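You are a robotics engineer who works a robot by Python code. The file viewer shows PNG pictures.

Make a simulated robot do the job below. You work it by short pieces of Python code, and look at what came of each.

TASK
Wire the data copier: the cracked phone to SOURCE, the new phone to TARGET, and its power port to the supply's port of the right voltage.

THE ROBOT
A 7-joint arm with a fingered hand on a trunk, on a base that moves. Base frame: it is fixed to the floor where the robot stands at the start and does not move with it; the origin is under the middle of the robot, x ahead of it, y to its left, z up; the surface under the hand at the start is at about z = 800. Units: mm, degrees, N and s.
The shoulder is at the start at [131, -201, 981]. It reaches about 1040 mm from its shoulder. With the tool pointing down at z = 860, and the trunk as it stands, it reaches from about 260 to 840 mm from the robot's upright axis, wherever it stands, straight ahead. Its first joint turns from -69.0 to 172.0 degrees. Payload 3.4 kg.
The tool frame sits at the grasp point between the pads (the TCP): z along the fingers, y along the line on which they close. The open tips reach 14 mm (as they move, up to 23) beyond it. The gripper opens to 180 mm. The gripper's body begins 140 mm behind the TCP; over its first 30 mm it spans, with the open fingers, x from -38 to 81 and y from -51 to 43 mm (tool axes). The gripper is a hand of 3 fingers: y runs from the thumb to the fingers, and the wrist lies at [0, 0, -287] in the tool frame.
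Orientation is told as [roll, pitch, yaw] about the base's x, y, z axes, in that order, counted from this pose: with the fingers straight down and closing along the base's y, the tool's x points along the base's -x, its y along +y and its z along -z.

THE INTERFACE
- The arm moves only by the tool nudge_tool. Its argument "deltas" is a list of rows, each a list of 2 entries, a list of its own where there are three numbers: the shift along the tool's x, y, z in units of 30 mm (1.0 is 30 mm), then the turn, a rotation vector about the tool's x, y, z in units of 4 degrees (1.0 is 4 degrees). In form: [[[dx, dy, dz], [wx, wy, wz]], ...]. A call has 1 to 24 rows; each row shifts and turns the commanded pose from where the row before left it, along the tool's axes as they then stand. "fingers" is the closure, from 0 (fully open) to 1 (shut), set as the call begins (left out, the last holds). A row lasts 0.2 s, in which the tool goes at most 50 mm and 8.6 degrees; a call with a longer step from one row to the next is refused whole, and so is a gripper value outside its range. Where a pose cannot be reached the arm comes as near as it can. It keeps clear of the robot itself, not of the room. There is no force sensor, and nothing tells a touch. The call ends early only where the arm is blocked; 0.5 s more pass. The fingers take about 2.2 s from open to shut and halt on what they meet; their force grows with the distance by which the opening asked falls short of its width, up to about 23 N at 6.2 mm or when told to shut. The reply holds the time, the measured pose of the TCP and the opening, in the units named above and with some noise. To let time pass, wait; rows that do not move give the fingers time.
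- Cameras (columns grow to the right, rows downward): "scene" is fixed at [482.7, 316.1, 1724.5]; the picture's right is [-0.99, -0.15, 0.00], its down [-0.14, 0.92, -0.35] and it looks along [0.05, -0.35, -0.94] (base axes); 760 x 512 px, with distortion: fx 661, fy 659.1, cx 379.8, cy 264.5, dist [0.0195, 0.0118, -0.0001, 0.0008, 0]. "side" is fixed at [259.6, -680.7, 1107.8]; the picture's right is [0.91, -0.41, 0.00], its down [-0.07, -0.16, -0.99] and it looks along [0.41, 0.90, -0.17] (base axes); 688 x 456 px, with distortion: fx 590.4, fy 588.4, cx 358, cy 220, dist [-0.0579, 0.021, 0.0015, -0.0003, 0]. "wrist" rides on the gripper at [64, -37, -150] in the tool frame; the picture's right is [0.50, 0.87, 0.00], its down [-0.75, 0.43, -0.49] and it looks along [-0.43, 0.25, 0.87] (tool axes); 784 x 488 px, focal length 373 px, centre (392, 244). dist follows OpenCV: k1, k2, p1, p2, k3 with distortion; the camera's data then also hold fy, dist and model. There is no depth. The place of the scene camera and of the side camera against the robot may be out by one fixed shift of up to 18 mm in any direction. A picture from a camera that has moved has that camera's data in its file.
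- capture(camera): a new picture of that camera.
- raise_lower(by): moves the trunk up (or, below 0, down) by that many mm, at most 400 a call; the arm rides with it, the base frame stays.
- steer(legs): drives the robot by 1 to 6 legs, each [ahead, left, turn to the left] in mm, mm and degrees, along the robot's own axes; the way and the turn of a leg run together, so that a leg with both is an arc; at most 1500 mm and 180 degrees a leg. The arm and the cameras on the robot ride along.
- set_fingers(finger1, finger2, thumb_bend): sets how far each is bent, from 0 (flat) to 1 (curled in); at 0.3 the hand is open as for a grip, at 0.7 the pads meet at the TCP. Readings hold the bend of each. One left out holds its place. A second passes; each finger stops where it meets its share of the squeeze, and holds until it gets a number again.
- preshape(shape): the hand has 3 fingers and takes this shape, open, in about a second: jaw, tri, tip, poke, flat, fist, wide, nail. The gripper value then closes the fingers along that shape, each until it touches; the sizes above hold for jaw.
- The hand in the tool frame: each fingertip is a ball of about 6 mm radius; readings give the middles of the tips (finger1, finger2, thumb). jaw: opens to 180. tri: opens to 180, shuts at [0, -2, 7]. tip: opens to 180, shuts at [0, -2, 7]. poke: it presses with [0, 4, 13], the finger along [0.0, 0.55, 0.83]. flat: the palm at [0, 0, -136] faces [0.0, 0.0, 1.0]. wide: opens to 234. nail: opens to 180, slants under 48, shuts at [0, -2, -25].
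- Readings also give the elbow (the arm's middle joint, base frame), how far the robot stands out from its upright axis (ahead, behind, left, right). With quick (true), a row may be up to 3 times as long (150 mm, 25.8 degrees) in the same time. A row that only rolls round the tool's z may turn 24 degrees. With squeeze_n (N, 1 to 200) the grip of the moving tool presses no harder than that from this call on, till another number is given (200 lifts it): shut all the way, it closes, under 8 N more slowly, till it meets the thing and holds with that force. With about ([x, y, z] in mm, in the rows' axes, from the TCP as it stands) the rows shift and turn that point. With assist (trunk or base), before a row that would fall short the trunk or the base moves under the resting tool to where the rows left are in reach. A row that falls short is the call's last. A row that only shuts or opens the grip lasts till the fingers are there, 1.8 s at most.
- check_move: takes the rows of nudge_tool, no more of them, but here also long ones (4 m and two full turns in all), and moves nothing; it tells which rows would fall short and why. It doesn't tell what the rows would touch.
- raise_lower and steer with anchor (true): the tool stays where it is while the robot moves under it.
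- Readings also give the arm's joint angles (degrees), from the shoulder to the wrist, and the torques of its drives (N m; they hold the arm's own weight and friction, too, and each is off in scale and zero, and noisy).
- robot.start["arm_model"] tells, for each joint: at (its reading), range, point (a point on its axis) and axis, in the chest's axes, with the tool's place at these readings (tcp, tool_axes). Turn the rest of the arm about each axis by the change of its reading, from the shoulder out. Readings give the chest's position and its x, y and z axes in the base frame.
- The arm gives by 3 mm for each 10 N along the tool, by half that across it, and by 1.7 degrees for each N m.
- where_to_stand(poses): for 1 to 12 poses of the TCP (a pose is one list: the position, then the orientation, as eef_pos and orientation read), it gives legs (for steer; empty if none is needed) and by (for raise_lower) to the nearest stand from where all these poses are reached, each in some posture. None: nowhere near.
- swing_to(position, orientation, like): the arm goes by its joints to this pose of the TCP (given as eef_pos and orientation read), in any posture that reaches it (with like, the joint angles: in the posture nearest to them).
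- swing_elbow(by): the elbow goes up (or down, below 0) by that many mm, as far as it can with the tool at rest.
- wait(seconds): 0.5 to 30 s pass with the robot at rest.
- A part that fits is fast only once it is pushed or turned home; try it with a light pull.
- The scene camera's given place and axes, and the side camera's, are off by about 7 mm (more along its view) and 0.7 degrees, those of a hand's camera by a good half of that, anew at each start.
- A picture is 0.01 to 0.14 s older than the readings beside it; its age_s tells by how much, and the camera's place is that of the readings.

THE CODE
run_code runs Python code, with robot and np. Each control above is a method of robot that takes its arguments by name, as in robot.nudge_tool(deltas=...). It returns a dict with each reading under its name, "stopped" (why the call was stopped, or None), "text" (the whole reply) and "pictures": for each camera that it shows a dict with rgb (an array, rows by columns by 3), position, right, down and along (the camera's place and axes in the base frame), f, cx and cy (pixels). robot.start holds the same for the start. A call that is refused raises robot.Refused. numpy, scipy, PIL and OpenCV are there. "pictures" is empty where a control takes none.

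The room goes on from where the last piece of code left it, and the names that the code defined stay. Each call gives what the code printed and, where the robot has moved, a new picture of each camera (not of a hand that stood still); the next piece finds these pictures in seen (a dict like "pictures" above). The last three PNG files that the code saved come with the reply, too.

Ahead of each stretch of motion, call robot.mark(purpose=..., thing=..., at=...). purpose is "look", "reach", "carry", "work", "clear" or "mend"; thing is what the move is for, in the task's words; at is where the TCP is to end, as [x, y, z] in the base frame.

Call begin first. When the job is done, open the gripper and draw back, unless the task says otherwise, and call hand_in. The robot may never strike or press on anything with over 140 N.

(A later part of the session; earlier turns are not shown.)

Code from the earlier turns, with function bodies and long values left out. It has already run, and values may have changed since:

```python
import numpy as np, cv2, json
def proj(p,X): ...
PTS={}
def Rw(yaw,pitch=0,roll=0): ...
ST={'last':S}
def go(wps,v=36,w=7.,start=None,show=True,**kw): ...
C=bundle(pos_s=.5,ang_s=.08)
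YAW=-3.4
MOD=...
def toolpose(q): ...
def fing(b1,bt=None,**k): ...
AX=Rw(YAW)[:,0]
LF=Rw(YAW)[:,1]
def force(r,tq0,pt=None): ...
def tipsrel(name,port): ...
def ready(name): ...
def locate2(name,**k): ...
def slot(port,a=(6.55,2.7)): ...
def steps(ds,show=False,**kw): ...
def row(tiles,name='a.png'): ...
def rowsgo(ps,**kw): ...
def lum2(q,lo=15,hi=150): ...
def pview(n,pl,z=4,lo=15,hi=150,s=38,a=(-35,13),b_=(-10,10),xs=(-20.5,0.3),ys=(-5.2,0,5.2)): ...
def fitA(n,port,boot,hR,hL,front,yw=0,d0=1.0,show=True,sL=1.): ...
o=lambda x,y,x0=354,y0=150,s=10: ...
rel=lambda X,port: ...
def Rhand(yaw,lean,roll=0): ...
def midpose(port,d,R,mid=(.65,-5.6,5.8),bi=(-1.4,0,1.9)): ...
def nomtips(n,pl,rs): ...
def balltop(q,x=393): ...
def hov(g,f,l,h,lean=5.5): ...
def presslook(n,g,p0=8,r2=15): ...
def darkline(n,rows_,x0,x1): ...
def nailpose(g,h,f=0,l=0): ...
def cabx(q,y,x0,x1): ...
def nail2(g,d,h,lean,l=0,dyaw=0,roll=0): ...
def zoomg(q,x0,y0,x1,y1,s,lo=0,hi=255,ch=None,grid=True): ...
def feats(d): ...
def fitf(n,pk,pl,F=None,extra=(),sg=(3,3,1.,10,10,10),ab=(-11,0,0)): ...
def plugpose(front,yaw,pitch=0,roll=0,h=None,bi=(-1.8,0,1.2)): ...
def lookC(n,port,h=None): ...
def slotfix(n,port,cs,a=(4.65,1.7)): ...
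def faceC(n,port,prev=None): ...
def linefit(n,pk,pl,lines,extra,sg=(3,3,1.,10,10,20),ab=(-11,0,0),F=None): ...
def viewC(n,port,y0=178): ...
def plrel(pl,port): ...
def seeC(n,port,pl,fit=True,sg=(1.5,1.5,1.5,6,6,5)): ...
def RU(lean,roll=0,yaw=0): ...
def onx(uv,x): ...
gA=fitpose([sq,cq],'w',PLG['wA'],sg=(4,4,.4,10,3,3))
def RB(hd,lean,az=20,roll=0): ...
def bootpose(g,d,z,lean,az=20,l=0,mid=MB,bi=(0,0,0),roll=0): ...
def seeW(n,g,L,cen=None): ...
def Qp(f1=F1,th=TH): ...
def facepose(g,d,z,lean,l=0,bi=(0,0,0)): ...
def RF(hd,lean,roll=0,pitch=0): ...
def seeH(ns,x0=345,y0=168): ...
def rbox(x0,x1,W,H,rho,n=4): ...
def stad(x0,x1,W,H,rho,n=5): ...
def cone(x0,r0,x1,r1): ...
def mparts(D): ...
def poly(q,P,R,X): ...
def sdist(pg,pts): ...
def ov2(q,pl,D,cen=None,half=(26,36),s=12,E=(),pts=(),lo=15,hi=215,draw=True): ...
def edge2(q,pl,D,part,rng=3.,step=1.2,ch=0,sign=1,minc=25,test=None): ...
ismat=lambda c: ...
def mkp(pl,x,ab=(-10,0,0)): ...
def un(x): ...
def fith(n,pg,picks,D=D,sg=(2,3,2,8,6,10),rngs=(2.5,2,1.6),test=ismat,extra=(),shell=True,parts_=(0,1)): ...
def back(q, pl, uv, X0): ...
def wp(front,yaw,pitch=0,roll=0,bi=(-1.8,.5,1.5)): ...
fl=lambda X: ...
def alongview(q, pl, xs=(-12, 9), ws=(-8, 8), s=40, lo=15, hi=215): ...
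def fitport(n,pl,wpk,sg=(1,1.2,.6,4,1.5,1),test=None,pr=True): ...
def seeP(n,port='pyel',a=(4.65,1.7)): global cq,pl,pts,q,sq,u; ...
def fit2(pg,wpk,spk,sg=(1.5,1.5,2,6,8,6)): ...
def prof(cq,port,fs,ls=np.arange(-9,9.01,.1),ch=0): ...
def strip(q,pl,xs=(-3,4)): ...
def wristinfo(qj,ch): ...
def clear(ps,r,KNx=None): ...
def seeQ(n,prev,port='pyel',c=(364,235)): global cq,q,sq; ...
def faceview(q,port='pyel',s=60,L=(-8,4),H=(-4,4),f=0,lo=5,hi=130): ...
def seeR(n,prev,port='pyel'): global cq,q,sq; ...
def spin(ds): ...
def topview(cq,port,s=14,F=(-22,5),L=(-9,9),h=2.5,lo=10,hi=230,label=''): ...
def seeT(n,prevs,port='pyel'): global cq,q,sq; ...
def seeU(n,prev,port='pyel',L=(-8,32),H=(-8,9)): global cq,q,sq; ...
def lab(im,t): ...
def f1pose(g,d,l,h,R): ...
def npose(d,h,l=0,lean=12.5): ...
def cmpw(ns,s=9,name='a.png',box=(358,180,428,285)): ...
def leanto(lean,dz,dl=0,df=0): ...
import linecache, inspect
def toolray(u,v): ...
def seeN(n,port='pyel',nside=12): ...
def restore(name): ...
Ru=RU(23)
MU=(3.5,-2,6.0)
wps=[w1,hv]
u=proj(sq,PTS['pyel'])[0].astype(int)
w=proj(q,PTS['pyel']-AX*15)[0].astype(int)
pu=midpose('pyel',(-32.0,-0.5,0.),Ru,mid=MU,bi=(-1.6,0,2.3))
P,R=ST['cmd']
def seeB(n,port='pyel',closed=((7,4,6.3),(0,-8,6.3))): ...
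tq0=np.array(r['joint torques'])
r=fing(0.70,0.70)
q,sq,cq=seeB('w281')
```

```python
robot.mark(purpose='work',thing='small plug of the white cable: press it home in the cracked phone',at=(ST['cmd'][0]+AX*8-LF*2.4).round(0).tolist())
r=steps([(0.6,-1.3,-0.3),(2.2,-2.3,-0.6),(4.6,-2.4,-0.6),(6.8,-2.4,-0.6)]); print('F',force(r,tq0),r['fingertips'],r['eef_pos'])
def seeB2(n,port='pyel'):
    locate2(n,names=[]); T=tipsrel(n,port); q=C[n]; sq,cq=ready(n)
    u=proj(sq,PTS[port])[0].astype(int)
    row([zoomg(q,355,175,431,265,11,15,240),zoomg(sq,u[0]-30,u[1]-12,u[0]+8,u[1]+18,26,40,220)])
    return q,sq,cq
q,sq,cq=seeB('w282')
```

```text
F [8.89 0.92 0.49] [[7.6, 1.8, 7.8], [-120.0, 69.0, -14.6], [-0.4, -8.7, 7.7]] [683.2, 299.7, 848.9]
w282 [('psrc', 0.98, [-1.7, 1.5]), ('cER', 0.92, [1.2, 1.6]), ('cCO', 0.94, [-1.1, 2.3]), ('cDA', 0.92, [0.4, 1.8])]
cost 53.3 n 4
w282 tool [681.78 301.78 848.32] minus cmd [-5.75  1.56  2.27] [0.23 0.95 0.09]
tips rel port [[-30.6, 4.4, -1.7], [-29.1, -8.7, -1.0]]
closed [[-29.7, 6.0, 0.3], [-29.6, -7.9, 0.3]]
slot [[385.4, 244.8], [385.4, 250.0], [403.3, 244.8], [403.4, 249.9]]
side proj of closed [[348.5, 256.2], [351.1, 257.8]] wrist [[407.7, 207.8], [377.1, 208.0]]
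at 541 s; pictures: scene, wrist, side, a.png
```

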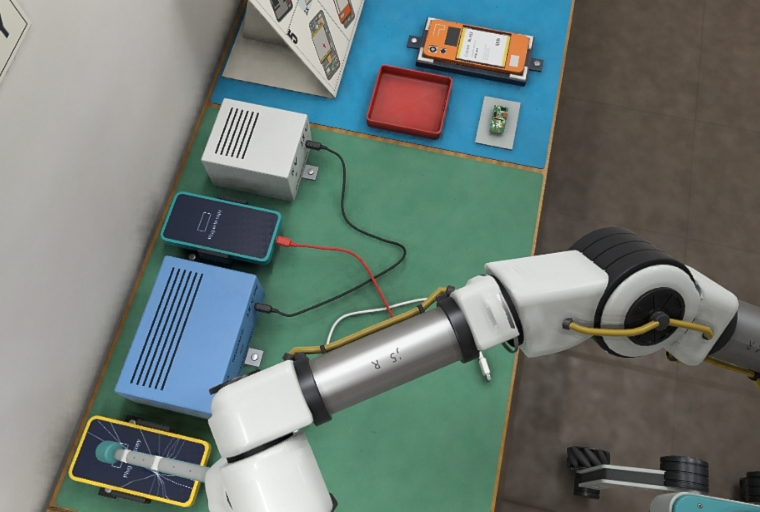

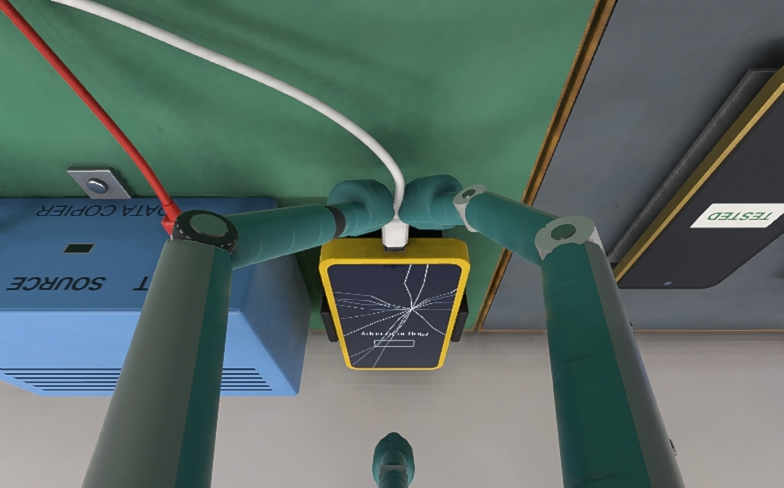

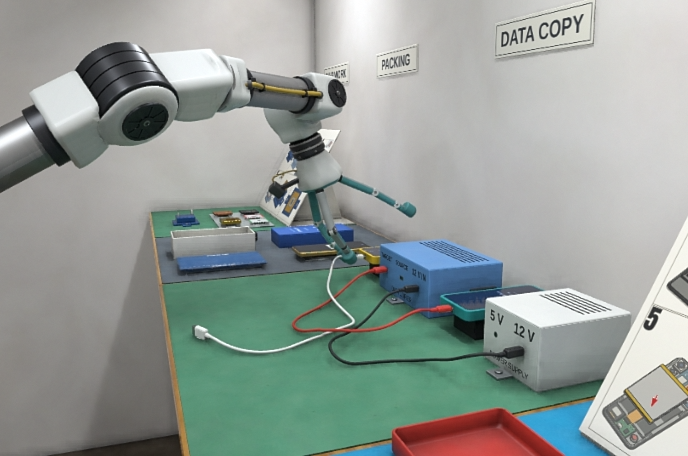

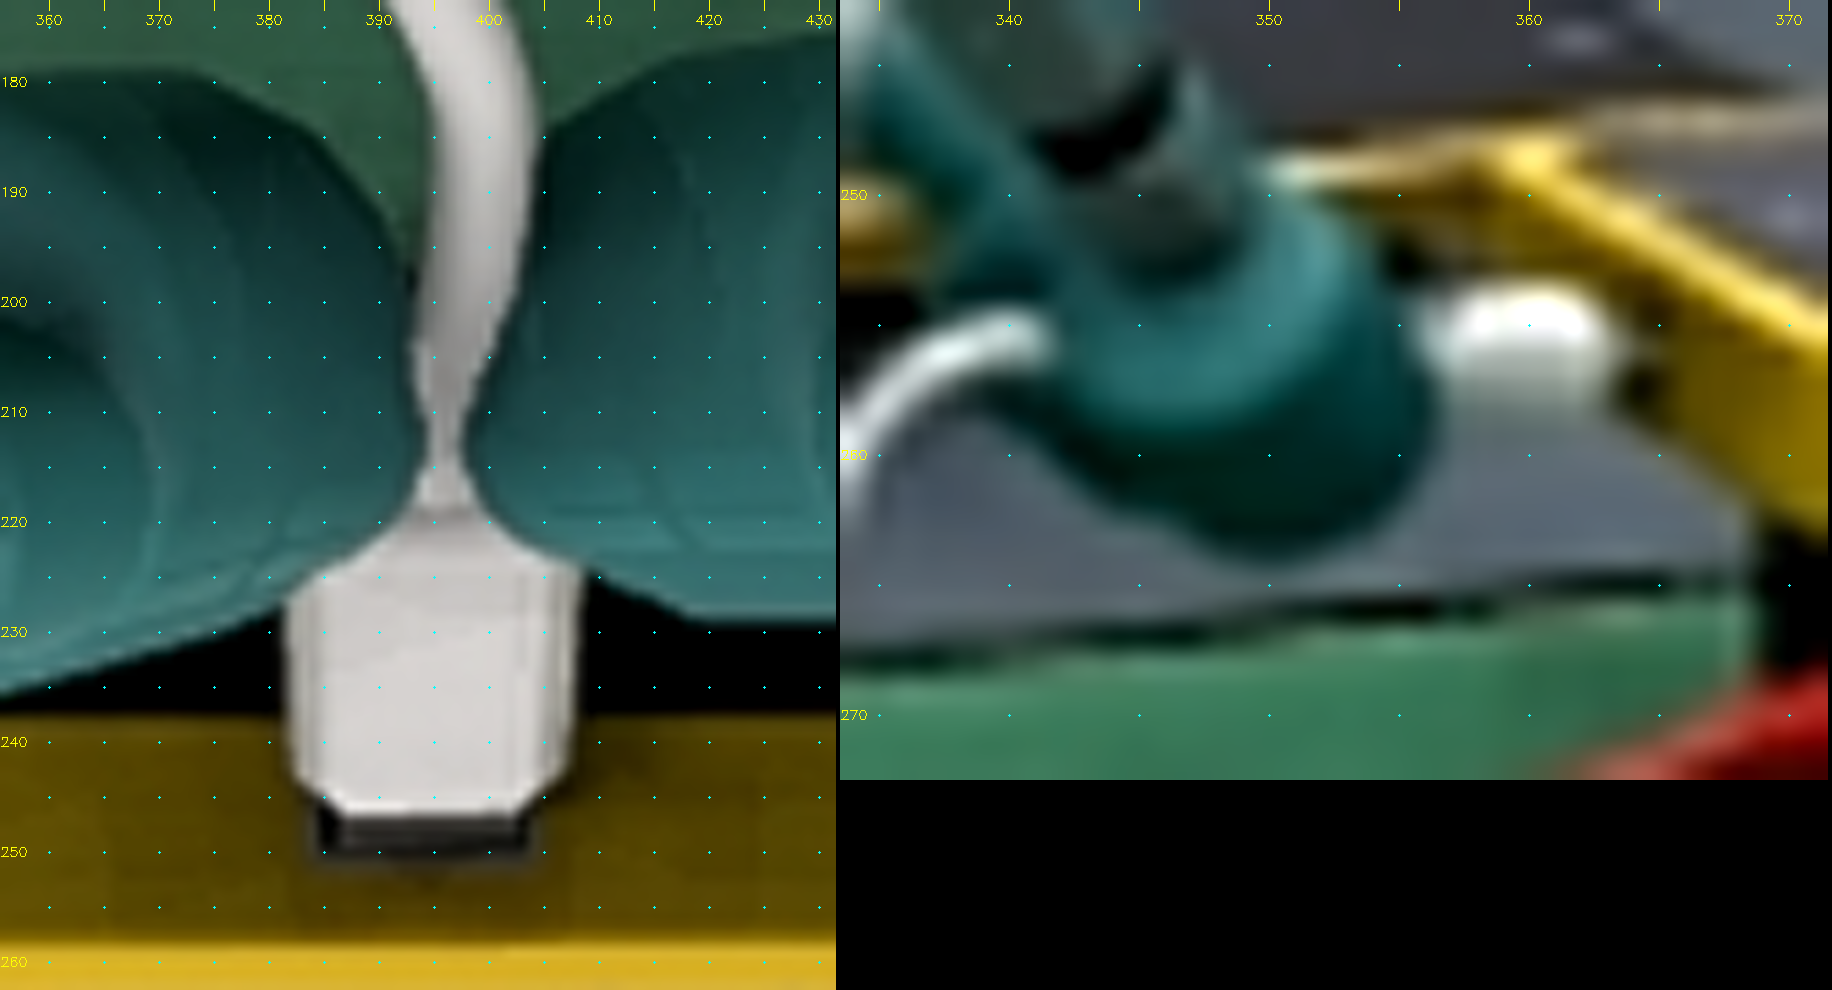

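```python
r=steps([(1.6,0,0.1),(3.4,0,0.2),(5.0,0,0.2)]); print('F',force(r,tq0),r['fingertips'],r['eef_pos'])
q,sq,cq=seeB('w283')
```

```text
F [14.    1.44 -0.22] [[7.0, 5.0, 8.1], [-120.0, 69.0, -14.6], [0.2, -6.0, 6.3]] [686.4, 302.9, 848.4]
w283 [('psrc', 0.98, [-0.7, 0.3]), ('cER', 0.94, [2.2, 0.3]), ('cCO', 0.94, [-0.0, 1.1]), ('cDA', 0.9, [1.4, 0.5])]
cost 50.6 n 4
w283 tool [685.49 302.03 847.89] minus cmd [-7.03  2.11  1.64] [0.1  0.94 0.12]
tips rel port [[-24.9, 7.3, -1.6], [-25.1, -5.6, 0.2]]
closed [[-26.0, 6.4, -0.1], [-25.9, -7.5, -0.1]]
slot [[384.4, 241.0], [384.3, 246.2], [402.6, 241.0], [402.7, 246.2]]
side proj of closed [[350.3, 256.2], [352.9, 257.8]] wrist [[407.7, 207.8], [377.1, 208.0]]
at 542 s; pictures: scene, wrist, side, a.png
```

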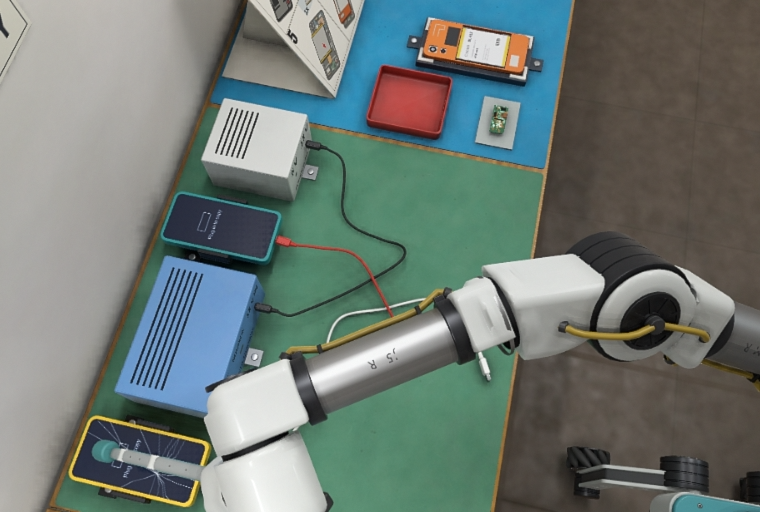

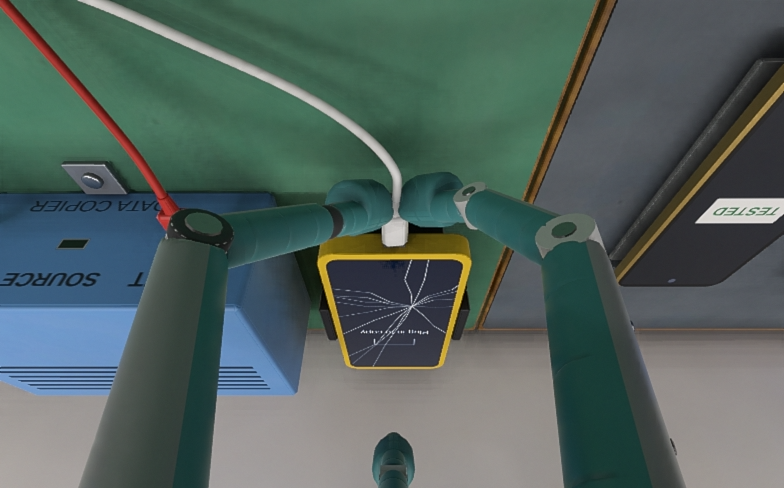

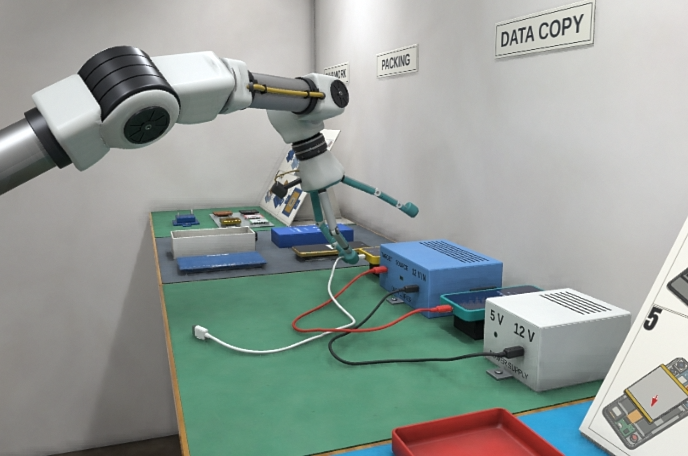

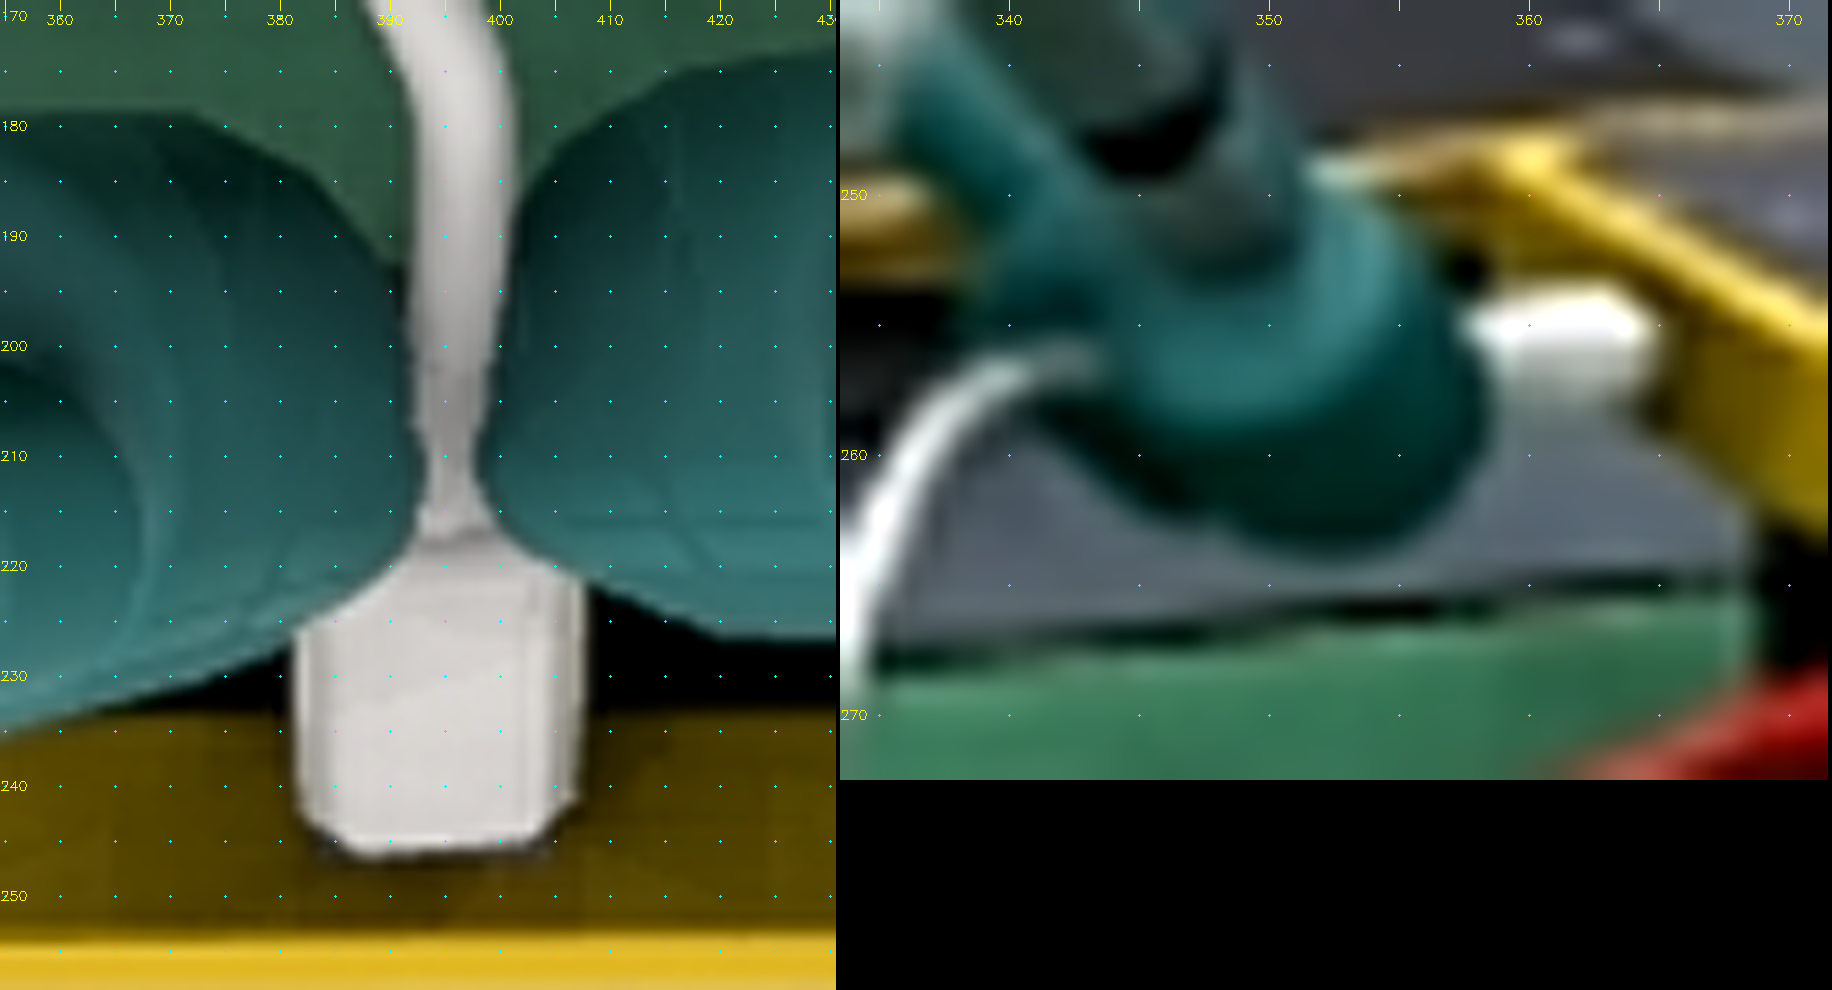

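```python
r=steps([(1.3,0,0.2),(2.6,0,0.3)]); print('F',force(r,tq0),r['fingertips'],r['eef_pos'])
q,sq,cq=seeB('w284')
u=proj(sq,PTS['pyel'])[0].astype(int)
row([lab(zoomg(C[n],372,215,418,262,10,10,200),n) for n in ('w283','w284','w191','w192')],'b.png')
row([zoomg(ready(n)[0],u[0]-12,u[1]-7,u[0]+6,u[1]+7,34,40,250) for n in ('w282','w283','w284')],'c.png')
```

```text
F [ 8.49  1.07 -1.02] [[12.3, 2.5, 8.0], [-120.0, 69.0, -14.6], [-0.6, -11.0, 9.1]] [691.9, 300.1, 850.7]
w284 [('psrc', 0.98, [-2.5, 0.0]), ('cER', 0.94, [0.3, -0.0]), ('cCO', 0.95, [-1.8, 0.7]), ('cDA', 0.91, [-0.1, 0.3])]
cost 54.0 n 4
w284 tool [691.19 301.65 849.39] minus cmd [-3.93  1.87  2.84] [0.16 0.78 0.07]
tips rel port [[-24.6, 7.7, -2.2], [-20.0, -10.4, -1.6]]
closed [[-20.3, 6.4, 1.4], [-20.2, -7.5, 1.4]]
slot [[384.3, 231.4], [384.3, 236.6], [402.8, 231.4], [403.0, 236.6]]
side proj of closed [[353.2, 255.2], [355.8, 256.8]] wrist [[407.7, 207.8], [377.1, 208.0]]
at 543 s; pictures: scene, wrist, side, a.png, b.png, c.png
```

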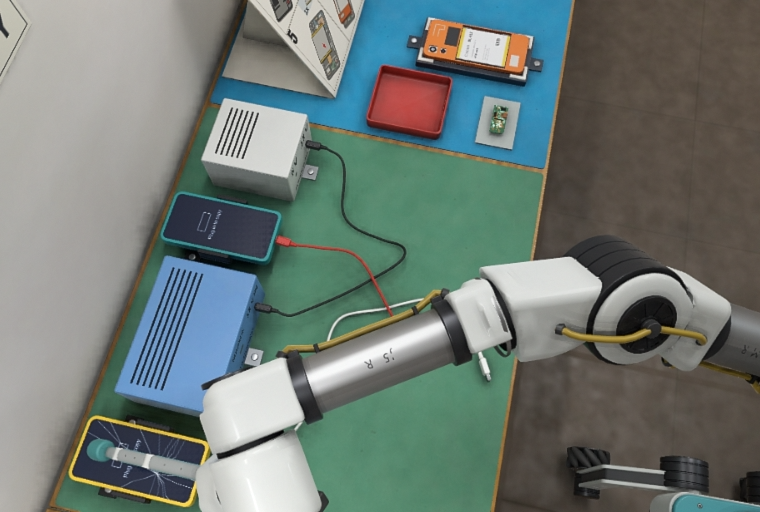

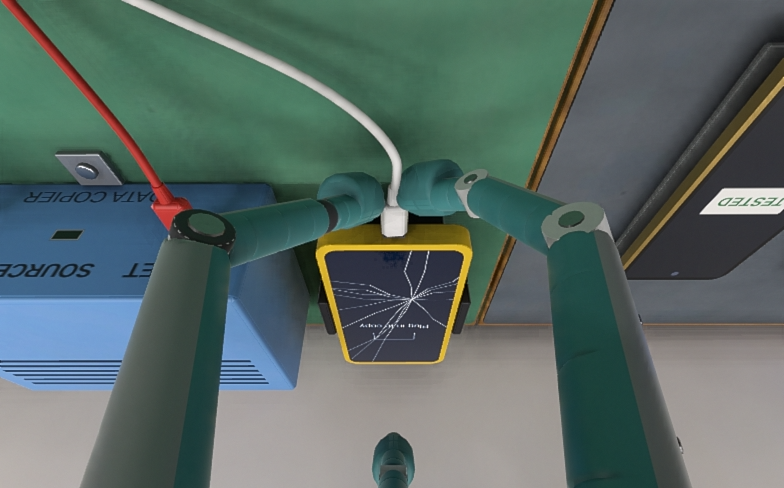

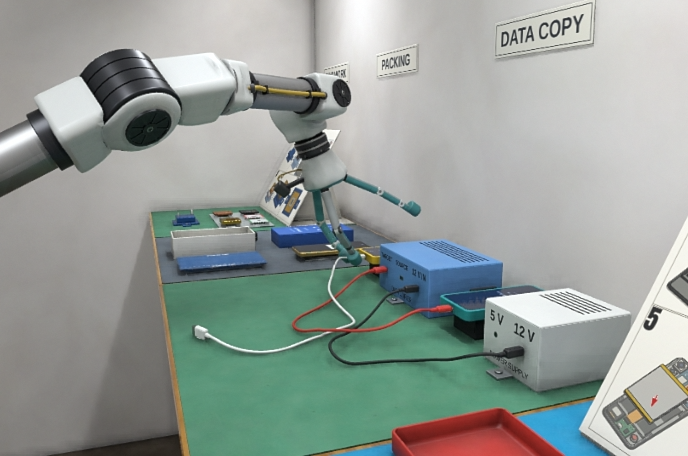

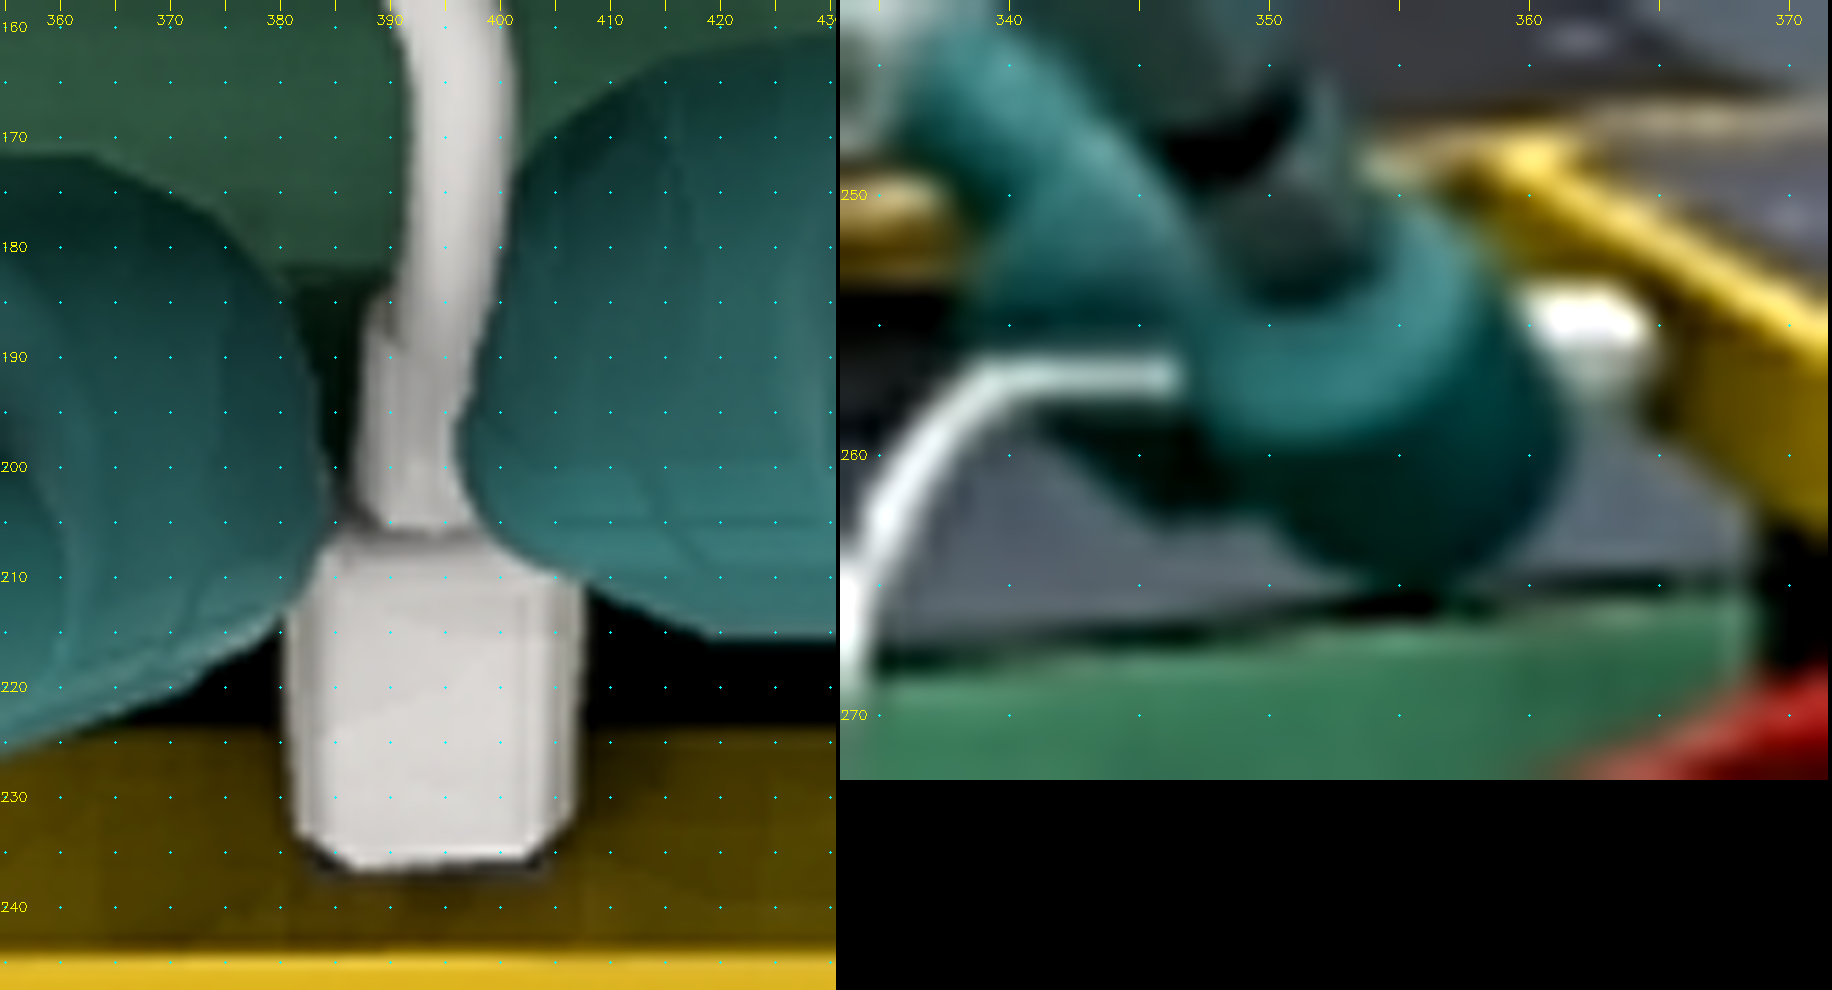

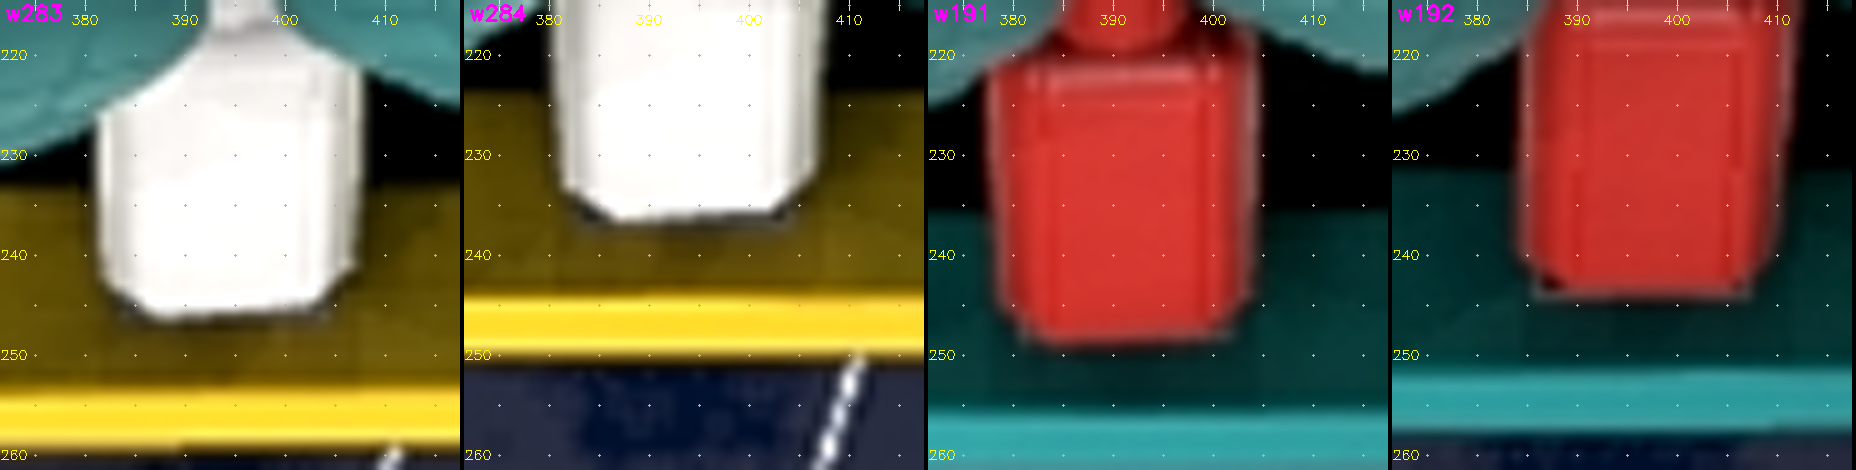

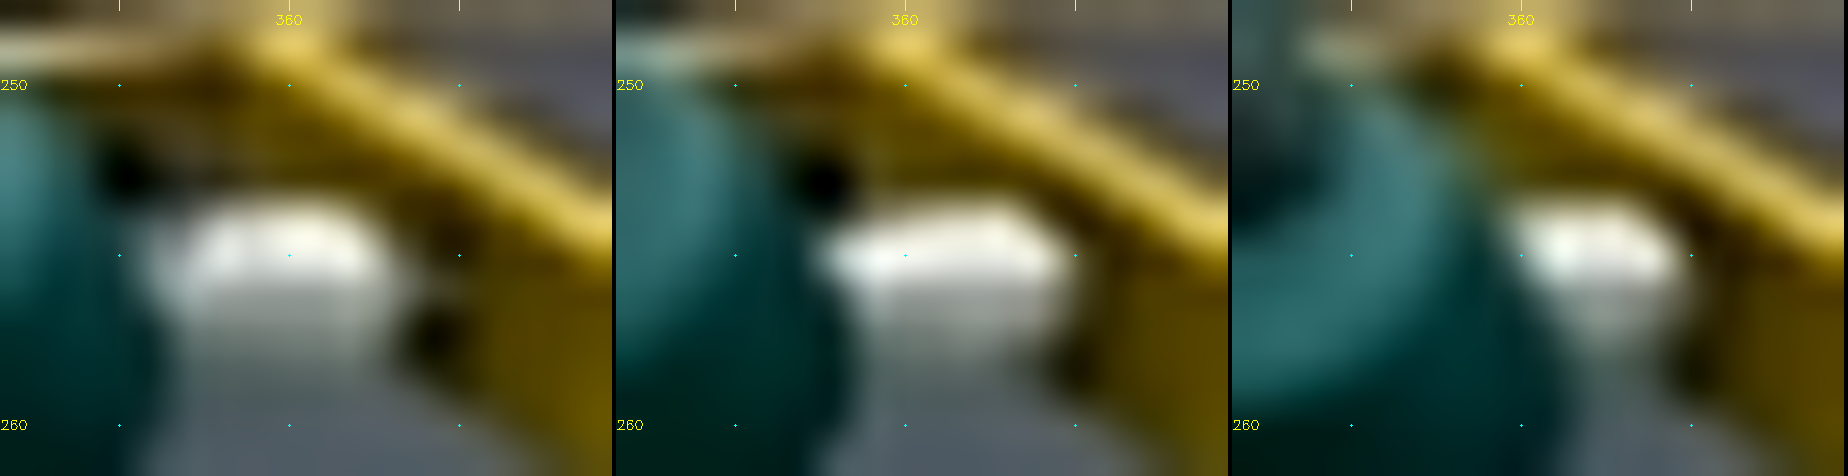

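```python
robot.mark(purpose='clear',thing='small plug of the white cable in the cracked phone',at=(ST['cmd'][0]-AX*5).round(0).tolist())
r=steps([(-2,0.3,0),(-4.5,0.6,0)]); print('F',force(r,tq0))
r=fing(0.64,0.63); print('F',force(r,tq0))
q,sq,cq=seeB('w285')
row([lab(zoomg(C[n],372,205,418,262,10,10,200),n) for n in ('w283','w285','w193')],'b.png')
print(gA); print(MOD['A'])
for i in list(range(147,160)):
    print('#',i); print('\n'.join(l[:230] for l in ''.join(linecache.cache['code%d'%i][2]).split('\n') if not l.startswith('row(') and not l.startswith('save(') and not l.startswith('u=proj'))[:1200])
```

```text
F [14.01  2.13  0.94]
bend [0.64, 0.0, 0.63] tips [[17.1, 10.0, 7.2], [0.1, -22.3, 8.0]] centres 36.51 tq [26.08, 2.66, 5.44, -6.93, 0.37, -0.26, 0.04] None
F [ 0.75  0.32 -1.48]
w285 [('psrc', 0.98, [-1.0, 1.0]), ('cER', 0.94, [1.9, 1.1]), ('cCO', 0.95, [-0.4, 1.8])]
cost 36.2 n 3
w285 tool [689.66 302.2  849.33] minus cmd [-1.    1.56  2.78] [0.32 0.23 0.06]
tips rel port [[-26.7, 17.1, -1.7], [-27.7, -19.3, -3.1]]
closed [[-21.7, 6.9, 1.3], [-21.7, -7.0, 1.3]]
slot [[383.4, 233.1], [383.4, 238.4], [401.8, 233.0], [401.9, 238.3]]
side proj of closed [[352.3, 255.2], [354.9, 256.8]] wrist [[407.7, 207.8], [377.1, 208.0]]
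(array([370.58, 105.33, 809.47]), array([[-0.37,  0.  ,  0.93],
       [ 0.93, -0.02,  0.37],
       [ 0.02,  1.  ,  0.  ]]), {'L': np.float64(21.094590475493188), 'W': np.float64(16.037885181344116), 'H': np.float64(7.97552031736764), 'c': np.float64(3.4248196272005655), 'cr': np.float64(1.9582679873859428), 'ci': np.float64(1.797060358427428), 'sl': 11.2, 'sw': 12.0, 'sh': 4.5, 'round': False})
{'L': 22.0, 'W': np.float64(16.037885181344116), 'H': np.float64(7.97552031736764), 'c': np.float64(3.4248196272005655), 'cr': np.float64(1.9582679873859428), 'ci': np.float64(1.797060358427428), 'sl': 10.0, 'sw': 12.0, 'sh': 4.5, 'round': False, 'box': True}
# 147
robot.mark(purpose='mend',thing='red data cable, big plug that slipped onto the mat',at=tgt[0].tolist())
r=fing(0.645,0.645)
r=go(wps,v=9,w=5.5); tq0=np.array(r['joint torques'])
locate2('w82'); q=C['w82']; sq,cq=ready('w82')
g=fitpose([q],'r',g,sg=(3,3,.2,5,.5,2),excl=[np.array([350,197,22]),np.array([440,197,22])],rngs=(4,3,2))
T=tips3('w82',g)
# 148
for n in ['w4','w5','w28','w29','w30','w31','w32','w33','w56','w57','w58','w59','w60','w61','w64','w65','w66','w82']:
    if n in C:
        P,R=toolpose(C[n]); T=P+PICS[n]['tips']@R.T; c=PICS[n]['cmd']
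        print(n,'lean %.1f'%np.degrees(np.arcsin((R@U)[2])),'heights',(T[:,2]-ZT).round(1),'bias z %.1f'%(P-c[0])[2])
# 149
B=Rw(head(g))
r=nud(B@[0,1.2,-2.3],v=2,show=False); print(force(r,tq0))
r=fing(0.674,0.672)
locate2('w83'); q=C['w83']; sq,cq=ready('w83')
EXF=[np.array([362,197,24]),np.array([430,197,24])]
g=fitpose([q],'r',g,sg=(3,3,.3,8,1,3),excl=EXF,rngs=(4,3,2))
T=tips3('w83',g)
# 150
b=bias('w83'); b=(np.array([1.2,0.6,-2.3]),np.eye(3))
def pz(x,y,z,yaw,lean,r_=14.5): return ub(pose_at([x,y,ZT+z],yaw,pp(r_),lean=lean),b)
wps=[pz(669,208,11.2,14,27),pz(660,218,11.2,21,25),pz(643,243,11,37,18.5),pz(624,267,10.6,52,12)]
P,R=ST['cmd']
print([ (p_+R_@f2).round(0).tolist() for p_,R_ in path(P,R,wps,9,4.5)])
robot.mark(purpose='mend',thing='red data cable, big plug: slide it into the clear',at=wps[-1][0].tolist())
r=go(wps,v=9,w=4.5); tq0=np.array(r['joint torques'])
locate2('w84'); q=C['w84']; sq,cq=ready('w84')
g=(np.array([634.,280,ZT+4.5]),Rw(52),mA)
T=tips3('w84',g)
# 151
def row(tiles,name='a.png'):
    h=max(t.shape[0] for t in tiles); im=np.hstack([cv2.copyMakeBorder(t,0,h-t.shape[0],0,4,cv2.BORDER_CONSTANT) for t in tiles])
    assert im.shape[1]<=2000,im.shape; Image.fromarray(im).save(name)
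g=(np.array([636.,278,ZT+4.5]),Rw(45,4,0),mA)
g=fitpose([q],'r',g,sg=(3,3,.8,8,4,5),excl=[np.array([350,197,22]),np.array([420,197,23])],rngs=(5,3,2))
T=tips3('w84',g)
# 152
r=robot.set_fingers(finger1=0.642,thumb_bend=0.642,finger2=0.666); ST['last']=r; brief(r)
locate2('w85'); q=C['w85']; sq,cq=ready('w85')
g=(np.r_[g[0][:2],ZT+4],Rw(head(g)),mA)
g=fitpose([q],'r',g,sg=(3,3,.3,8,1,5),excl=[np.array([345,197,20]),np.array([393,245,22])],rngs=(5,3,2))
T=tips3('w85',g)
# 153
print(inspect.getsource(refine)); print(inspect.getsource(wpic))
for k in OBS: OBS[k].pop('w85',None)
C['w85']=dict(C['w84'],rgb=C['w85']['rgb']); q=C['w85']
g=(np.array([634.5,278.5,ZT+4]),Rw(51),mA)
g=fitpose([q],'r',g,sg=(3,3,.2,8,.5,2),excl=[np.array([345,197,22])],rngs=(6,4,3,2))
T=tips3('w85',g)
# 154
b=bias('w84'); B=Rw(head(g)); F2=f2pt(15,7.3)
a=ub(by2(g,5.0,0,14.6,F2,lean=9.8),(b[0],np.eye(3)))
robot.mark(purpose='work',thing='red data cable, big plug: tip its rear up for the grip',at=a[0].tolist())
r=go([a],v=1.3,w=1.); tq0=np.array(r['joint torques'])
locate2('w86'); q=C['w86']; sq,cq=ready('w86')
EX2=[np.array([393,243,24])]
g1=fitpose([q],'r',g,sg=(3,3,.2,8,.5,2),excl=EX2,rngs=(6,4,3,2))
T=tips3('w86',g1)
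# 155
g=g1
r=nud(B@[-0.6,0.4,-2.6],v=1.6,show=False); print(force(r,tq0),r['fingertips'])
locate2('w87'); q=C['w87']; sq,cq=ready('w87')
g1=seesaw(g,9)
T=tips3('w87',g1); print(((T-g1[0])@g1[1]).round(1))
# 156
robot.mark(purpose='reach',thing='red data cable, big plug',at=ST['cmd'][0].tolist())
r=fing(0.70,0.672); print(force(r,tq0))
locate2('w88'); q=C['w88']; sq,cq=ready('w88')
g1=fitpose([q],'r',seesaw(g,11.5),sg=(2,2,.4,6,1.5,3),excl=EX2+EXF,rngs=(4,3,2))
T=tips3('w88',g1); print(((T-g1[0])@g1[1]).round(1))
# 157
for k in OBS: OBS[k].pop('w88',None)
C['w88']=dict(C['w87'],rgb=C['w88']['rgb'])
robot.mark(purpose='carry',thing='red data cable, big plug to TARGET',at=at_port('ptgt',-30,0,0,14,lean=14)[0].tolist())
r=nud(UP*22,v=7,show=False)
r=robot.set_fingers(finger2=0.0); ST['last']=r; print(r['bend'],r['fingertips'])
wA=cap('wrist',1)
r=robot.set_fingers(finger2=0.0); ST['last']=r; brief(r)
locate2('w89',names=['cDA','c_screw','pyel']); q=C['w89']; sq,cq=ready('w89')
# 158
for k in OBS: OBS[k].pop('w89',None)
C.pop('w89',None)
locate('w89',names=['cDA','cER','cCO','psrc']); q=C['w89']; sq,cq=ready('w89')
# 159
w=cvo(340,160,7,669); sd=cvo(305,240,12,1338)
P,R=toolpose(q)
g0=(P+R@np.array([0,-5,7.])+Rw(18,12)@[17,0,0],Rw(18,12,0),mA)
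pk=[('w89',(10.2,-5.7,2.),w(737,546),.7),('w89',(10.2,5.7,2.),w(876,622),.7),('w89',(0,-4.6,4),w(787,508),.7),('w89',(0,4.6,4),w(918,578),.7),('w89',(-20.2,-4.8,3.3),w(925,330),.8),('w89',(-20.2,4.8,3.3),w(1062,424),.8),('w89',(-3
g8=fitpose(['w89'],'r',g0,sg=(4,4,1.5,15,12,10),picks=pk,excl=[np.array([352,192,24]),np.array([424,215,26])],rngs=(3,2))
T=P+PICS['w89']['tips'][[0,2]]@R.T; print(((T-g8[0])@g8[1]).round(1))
at 546 s; pictures: scene, wrist, side, a.png, b.png
```

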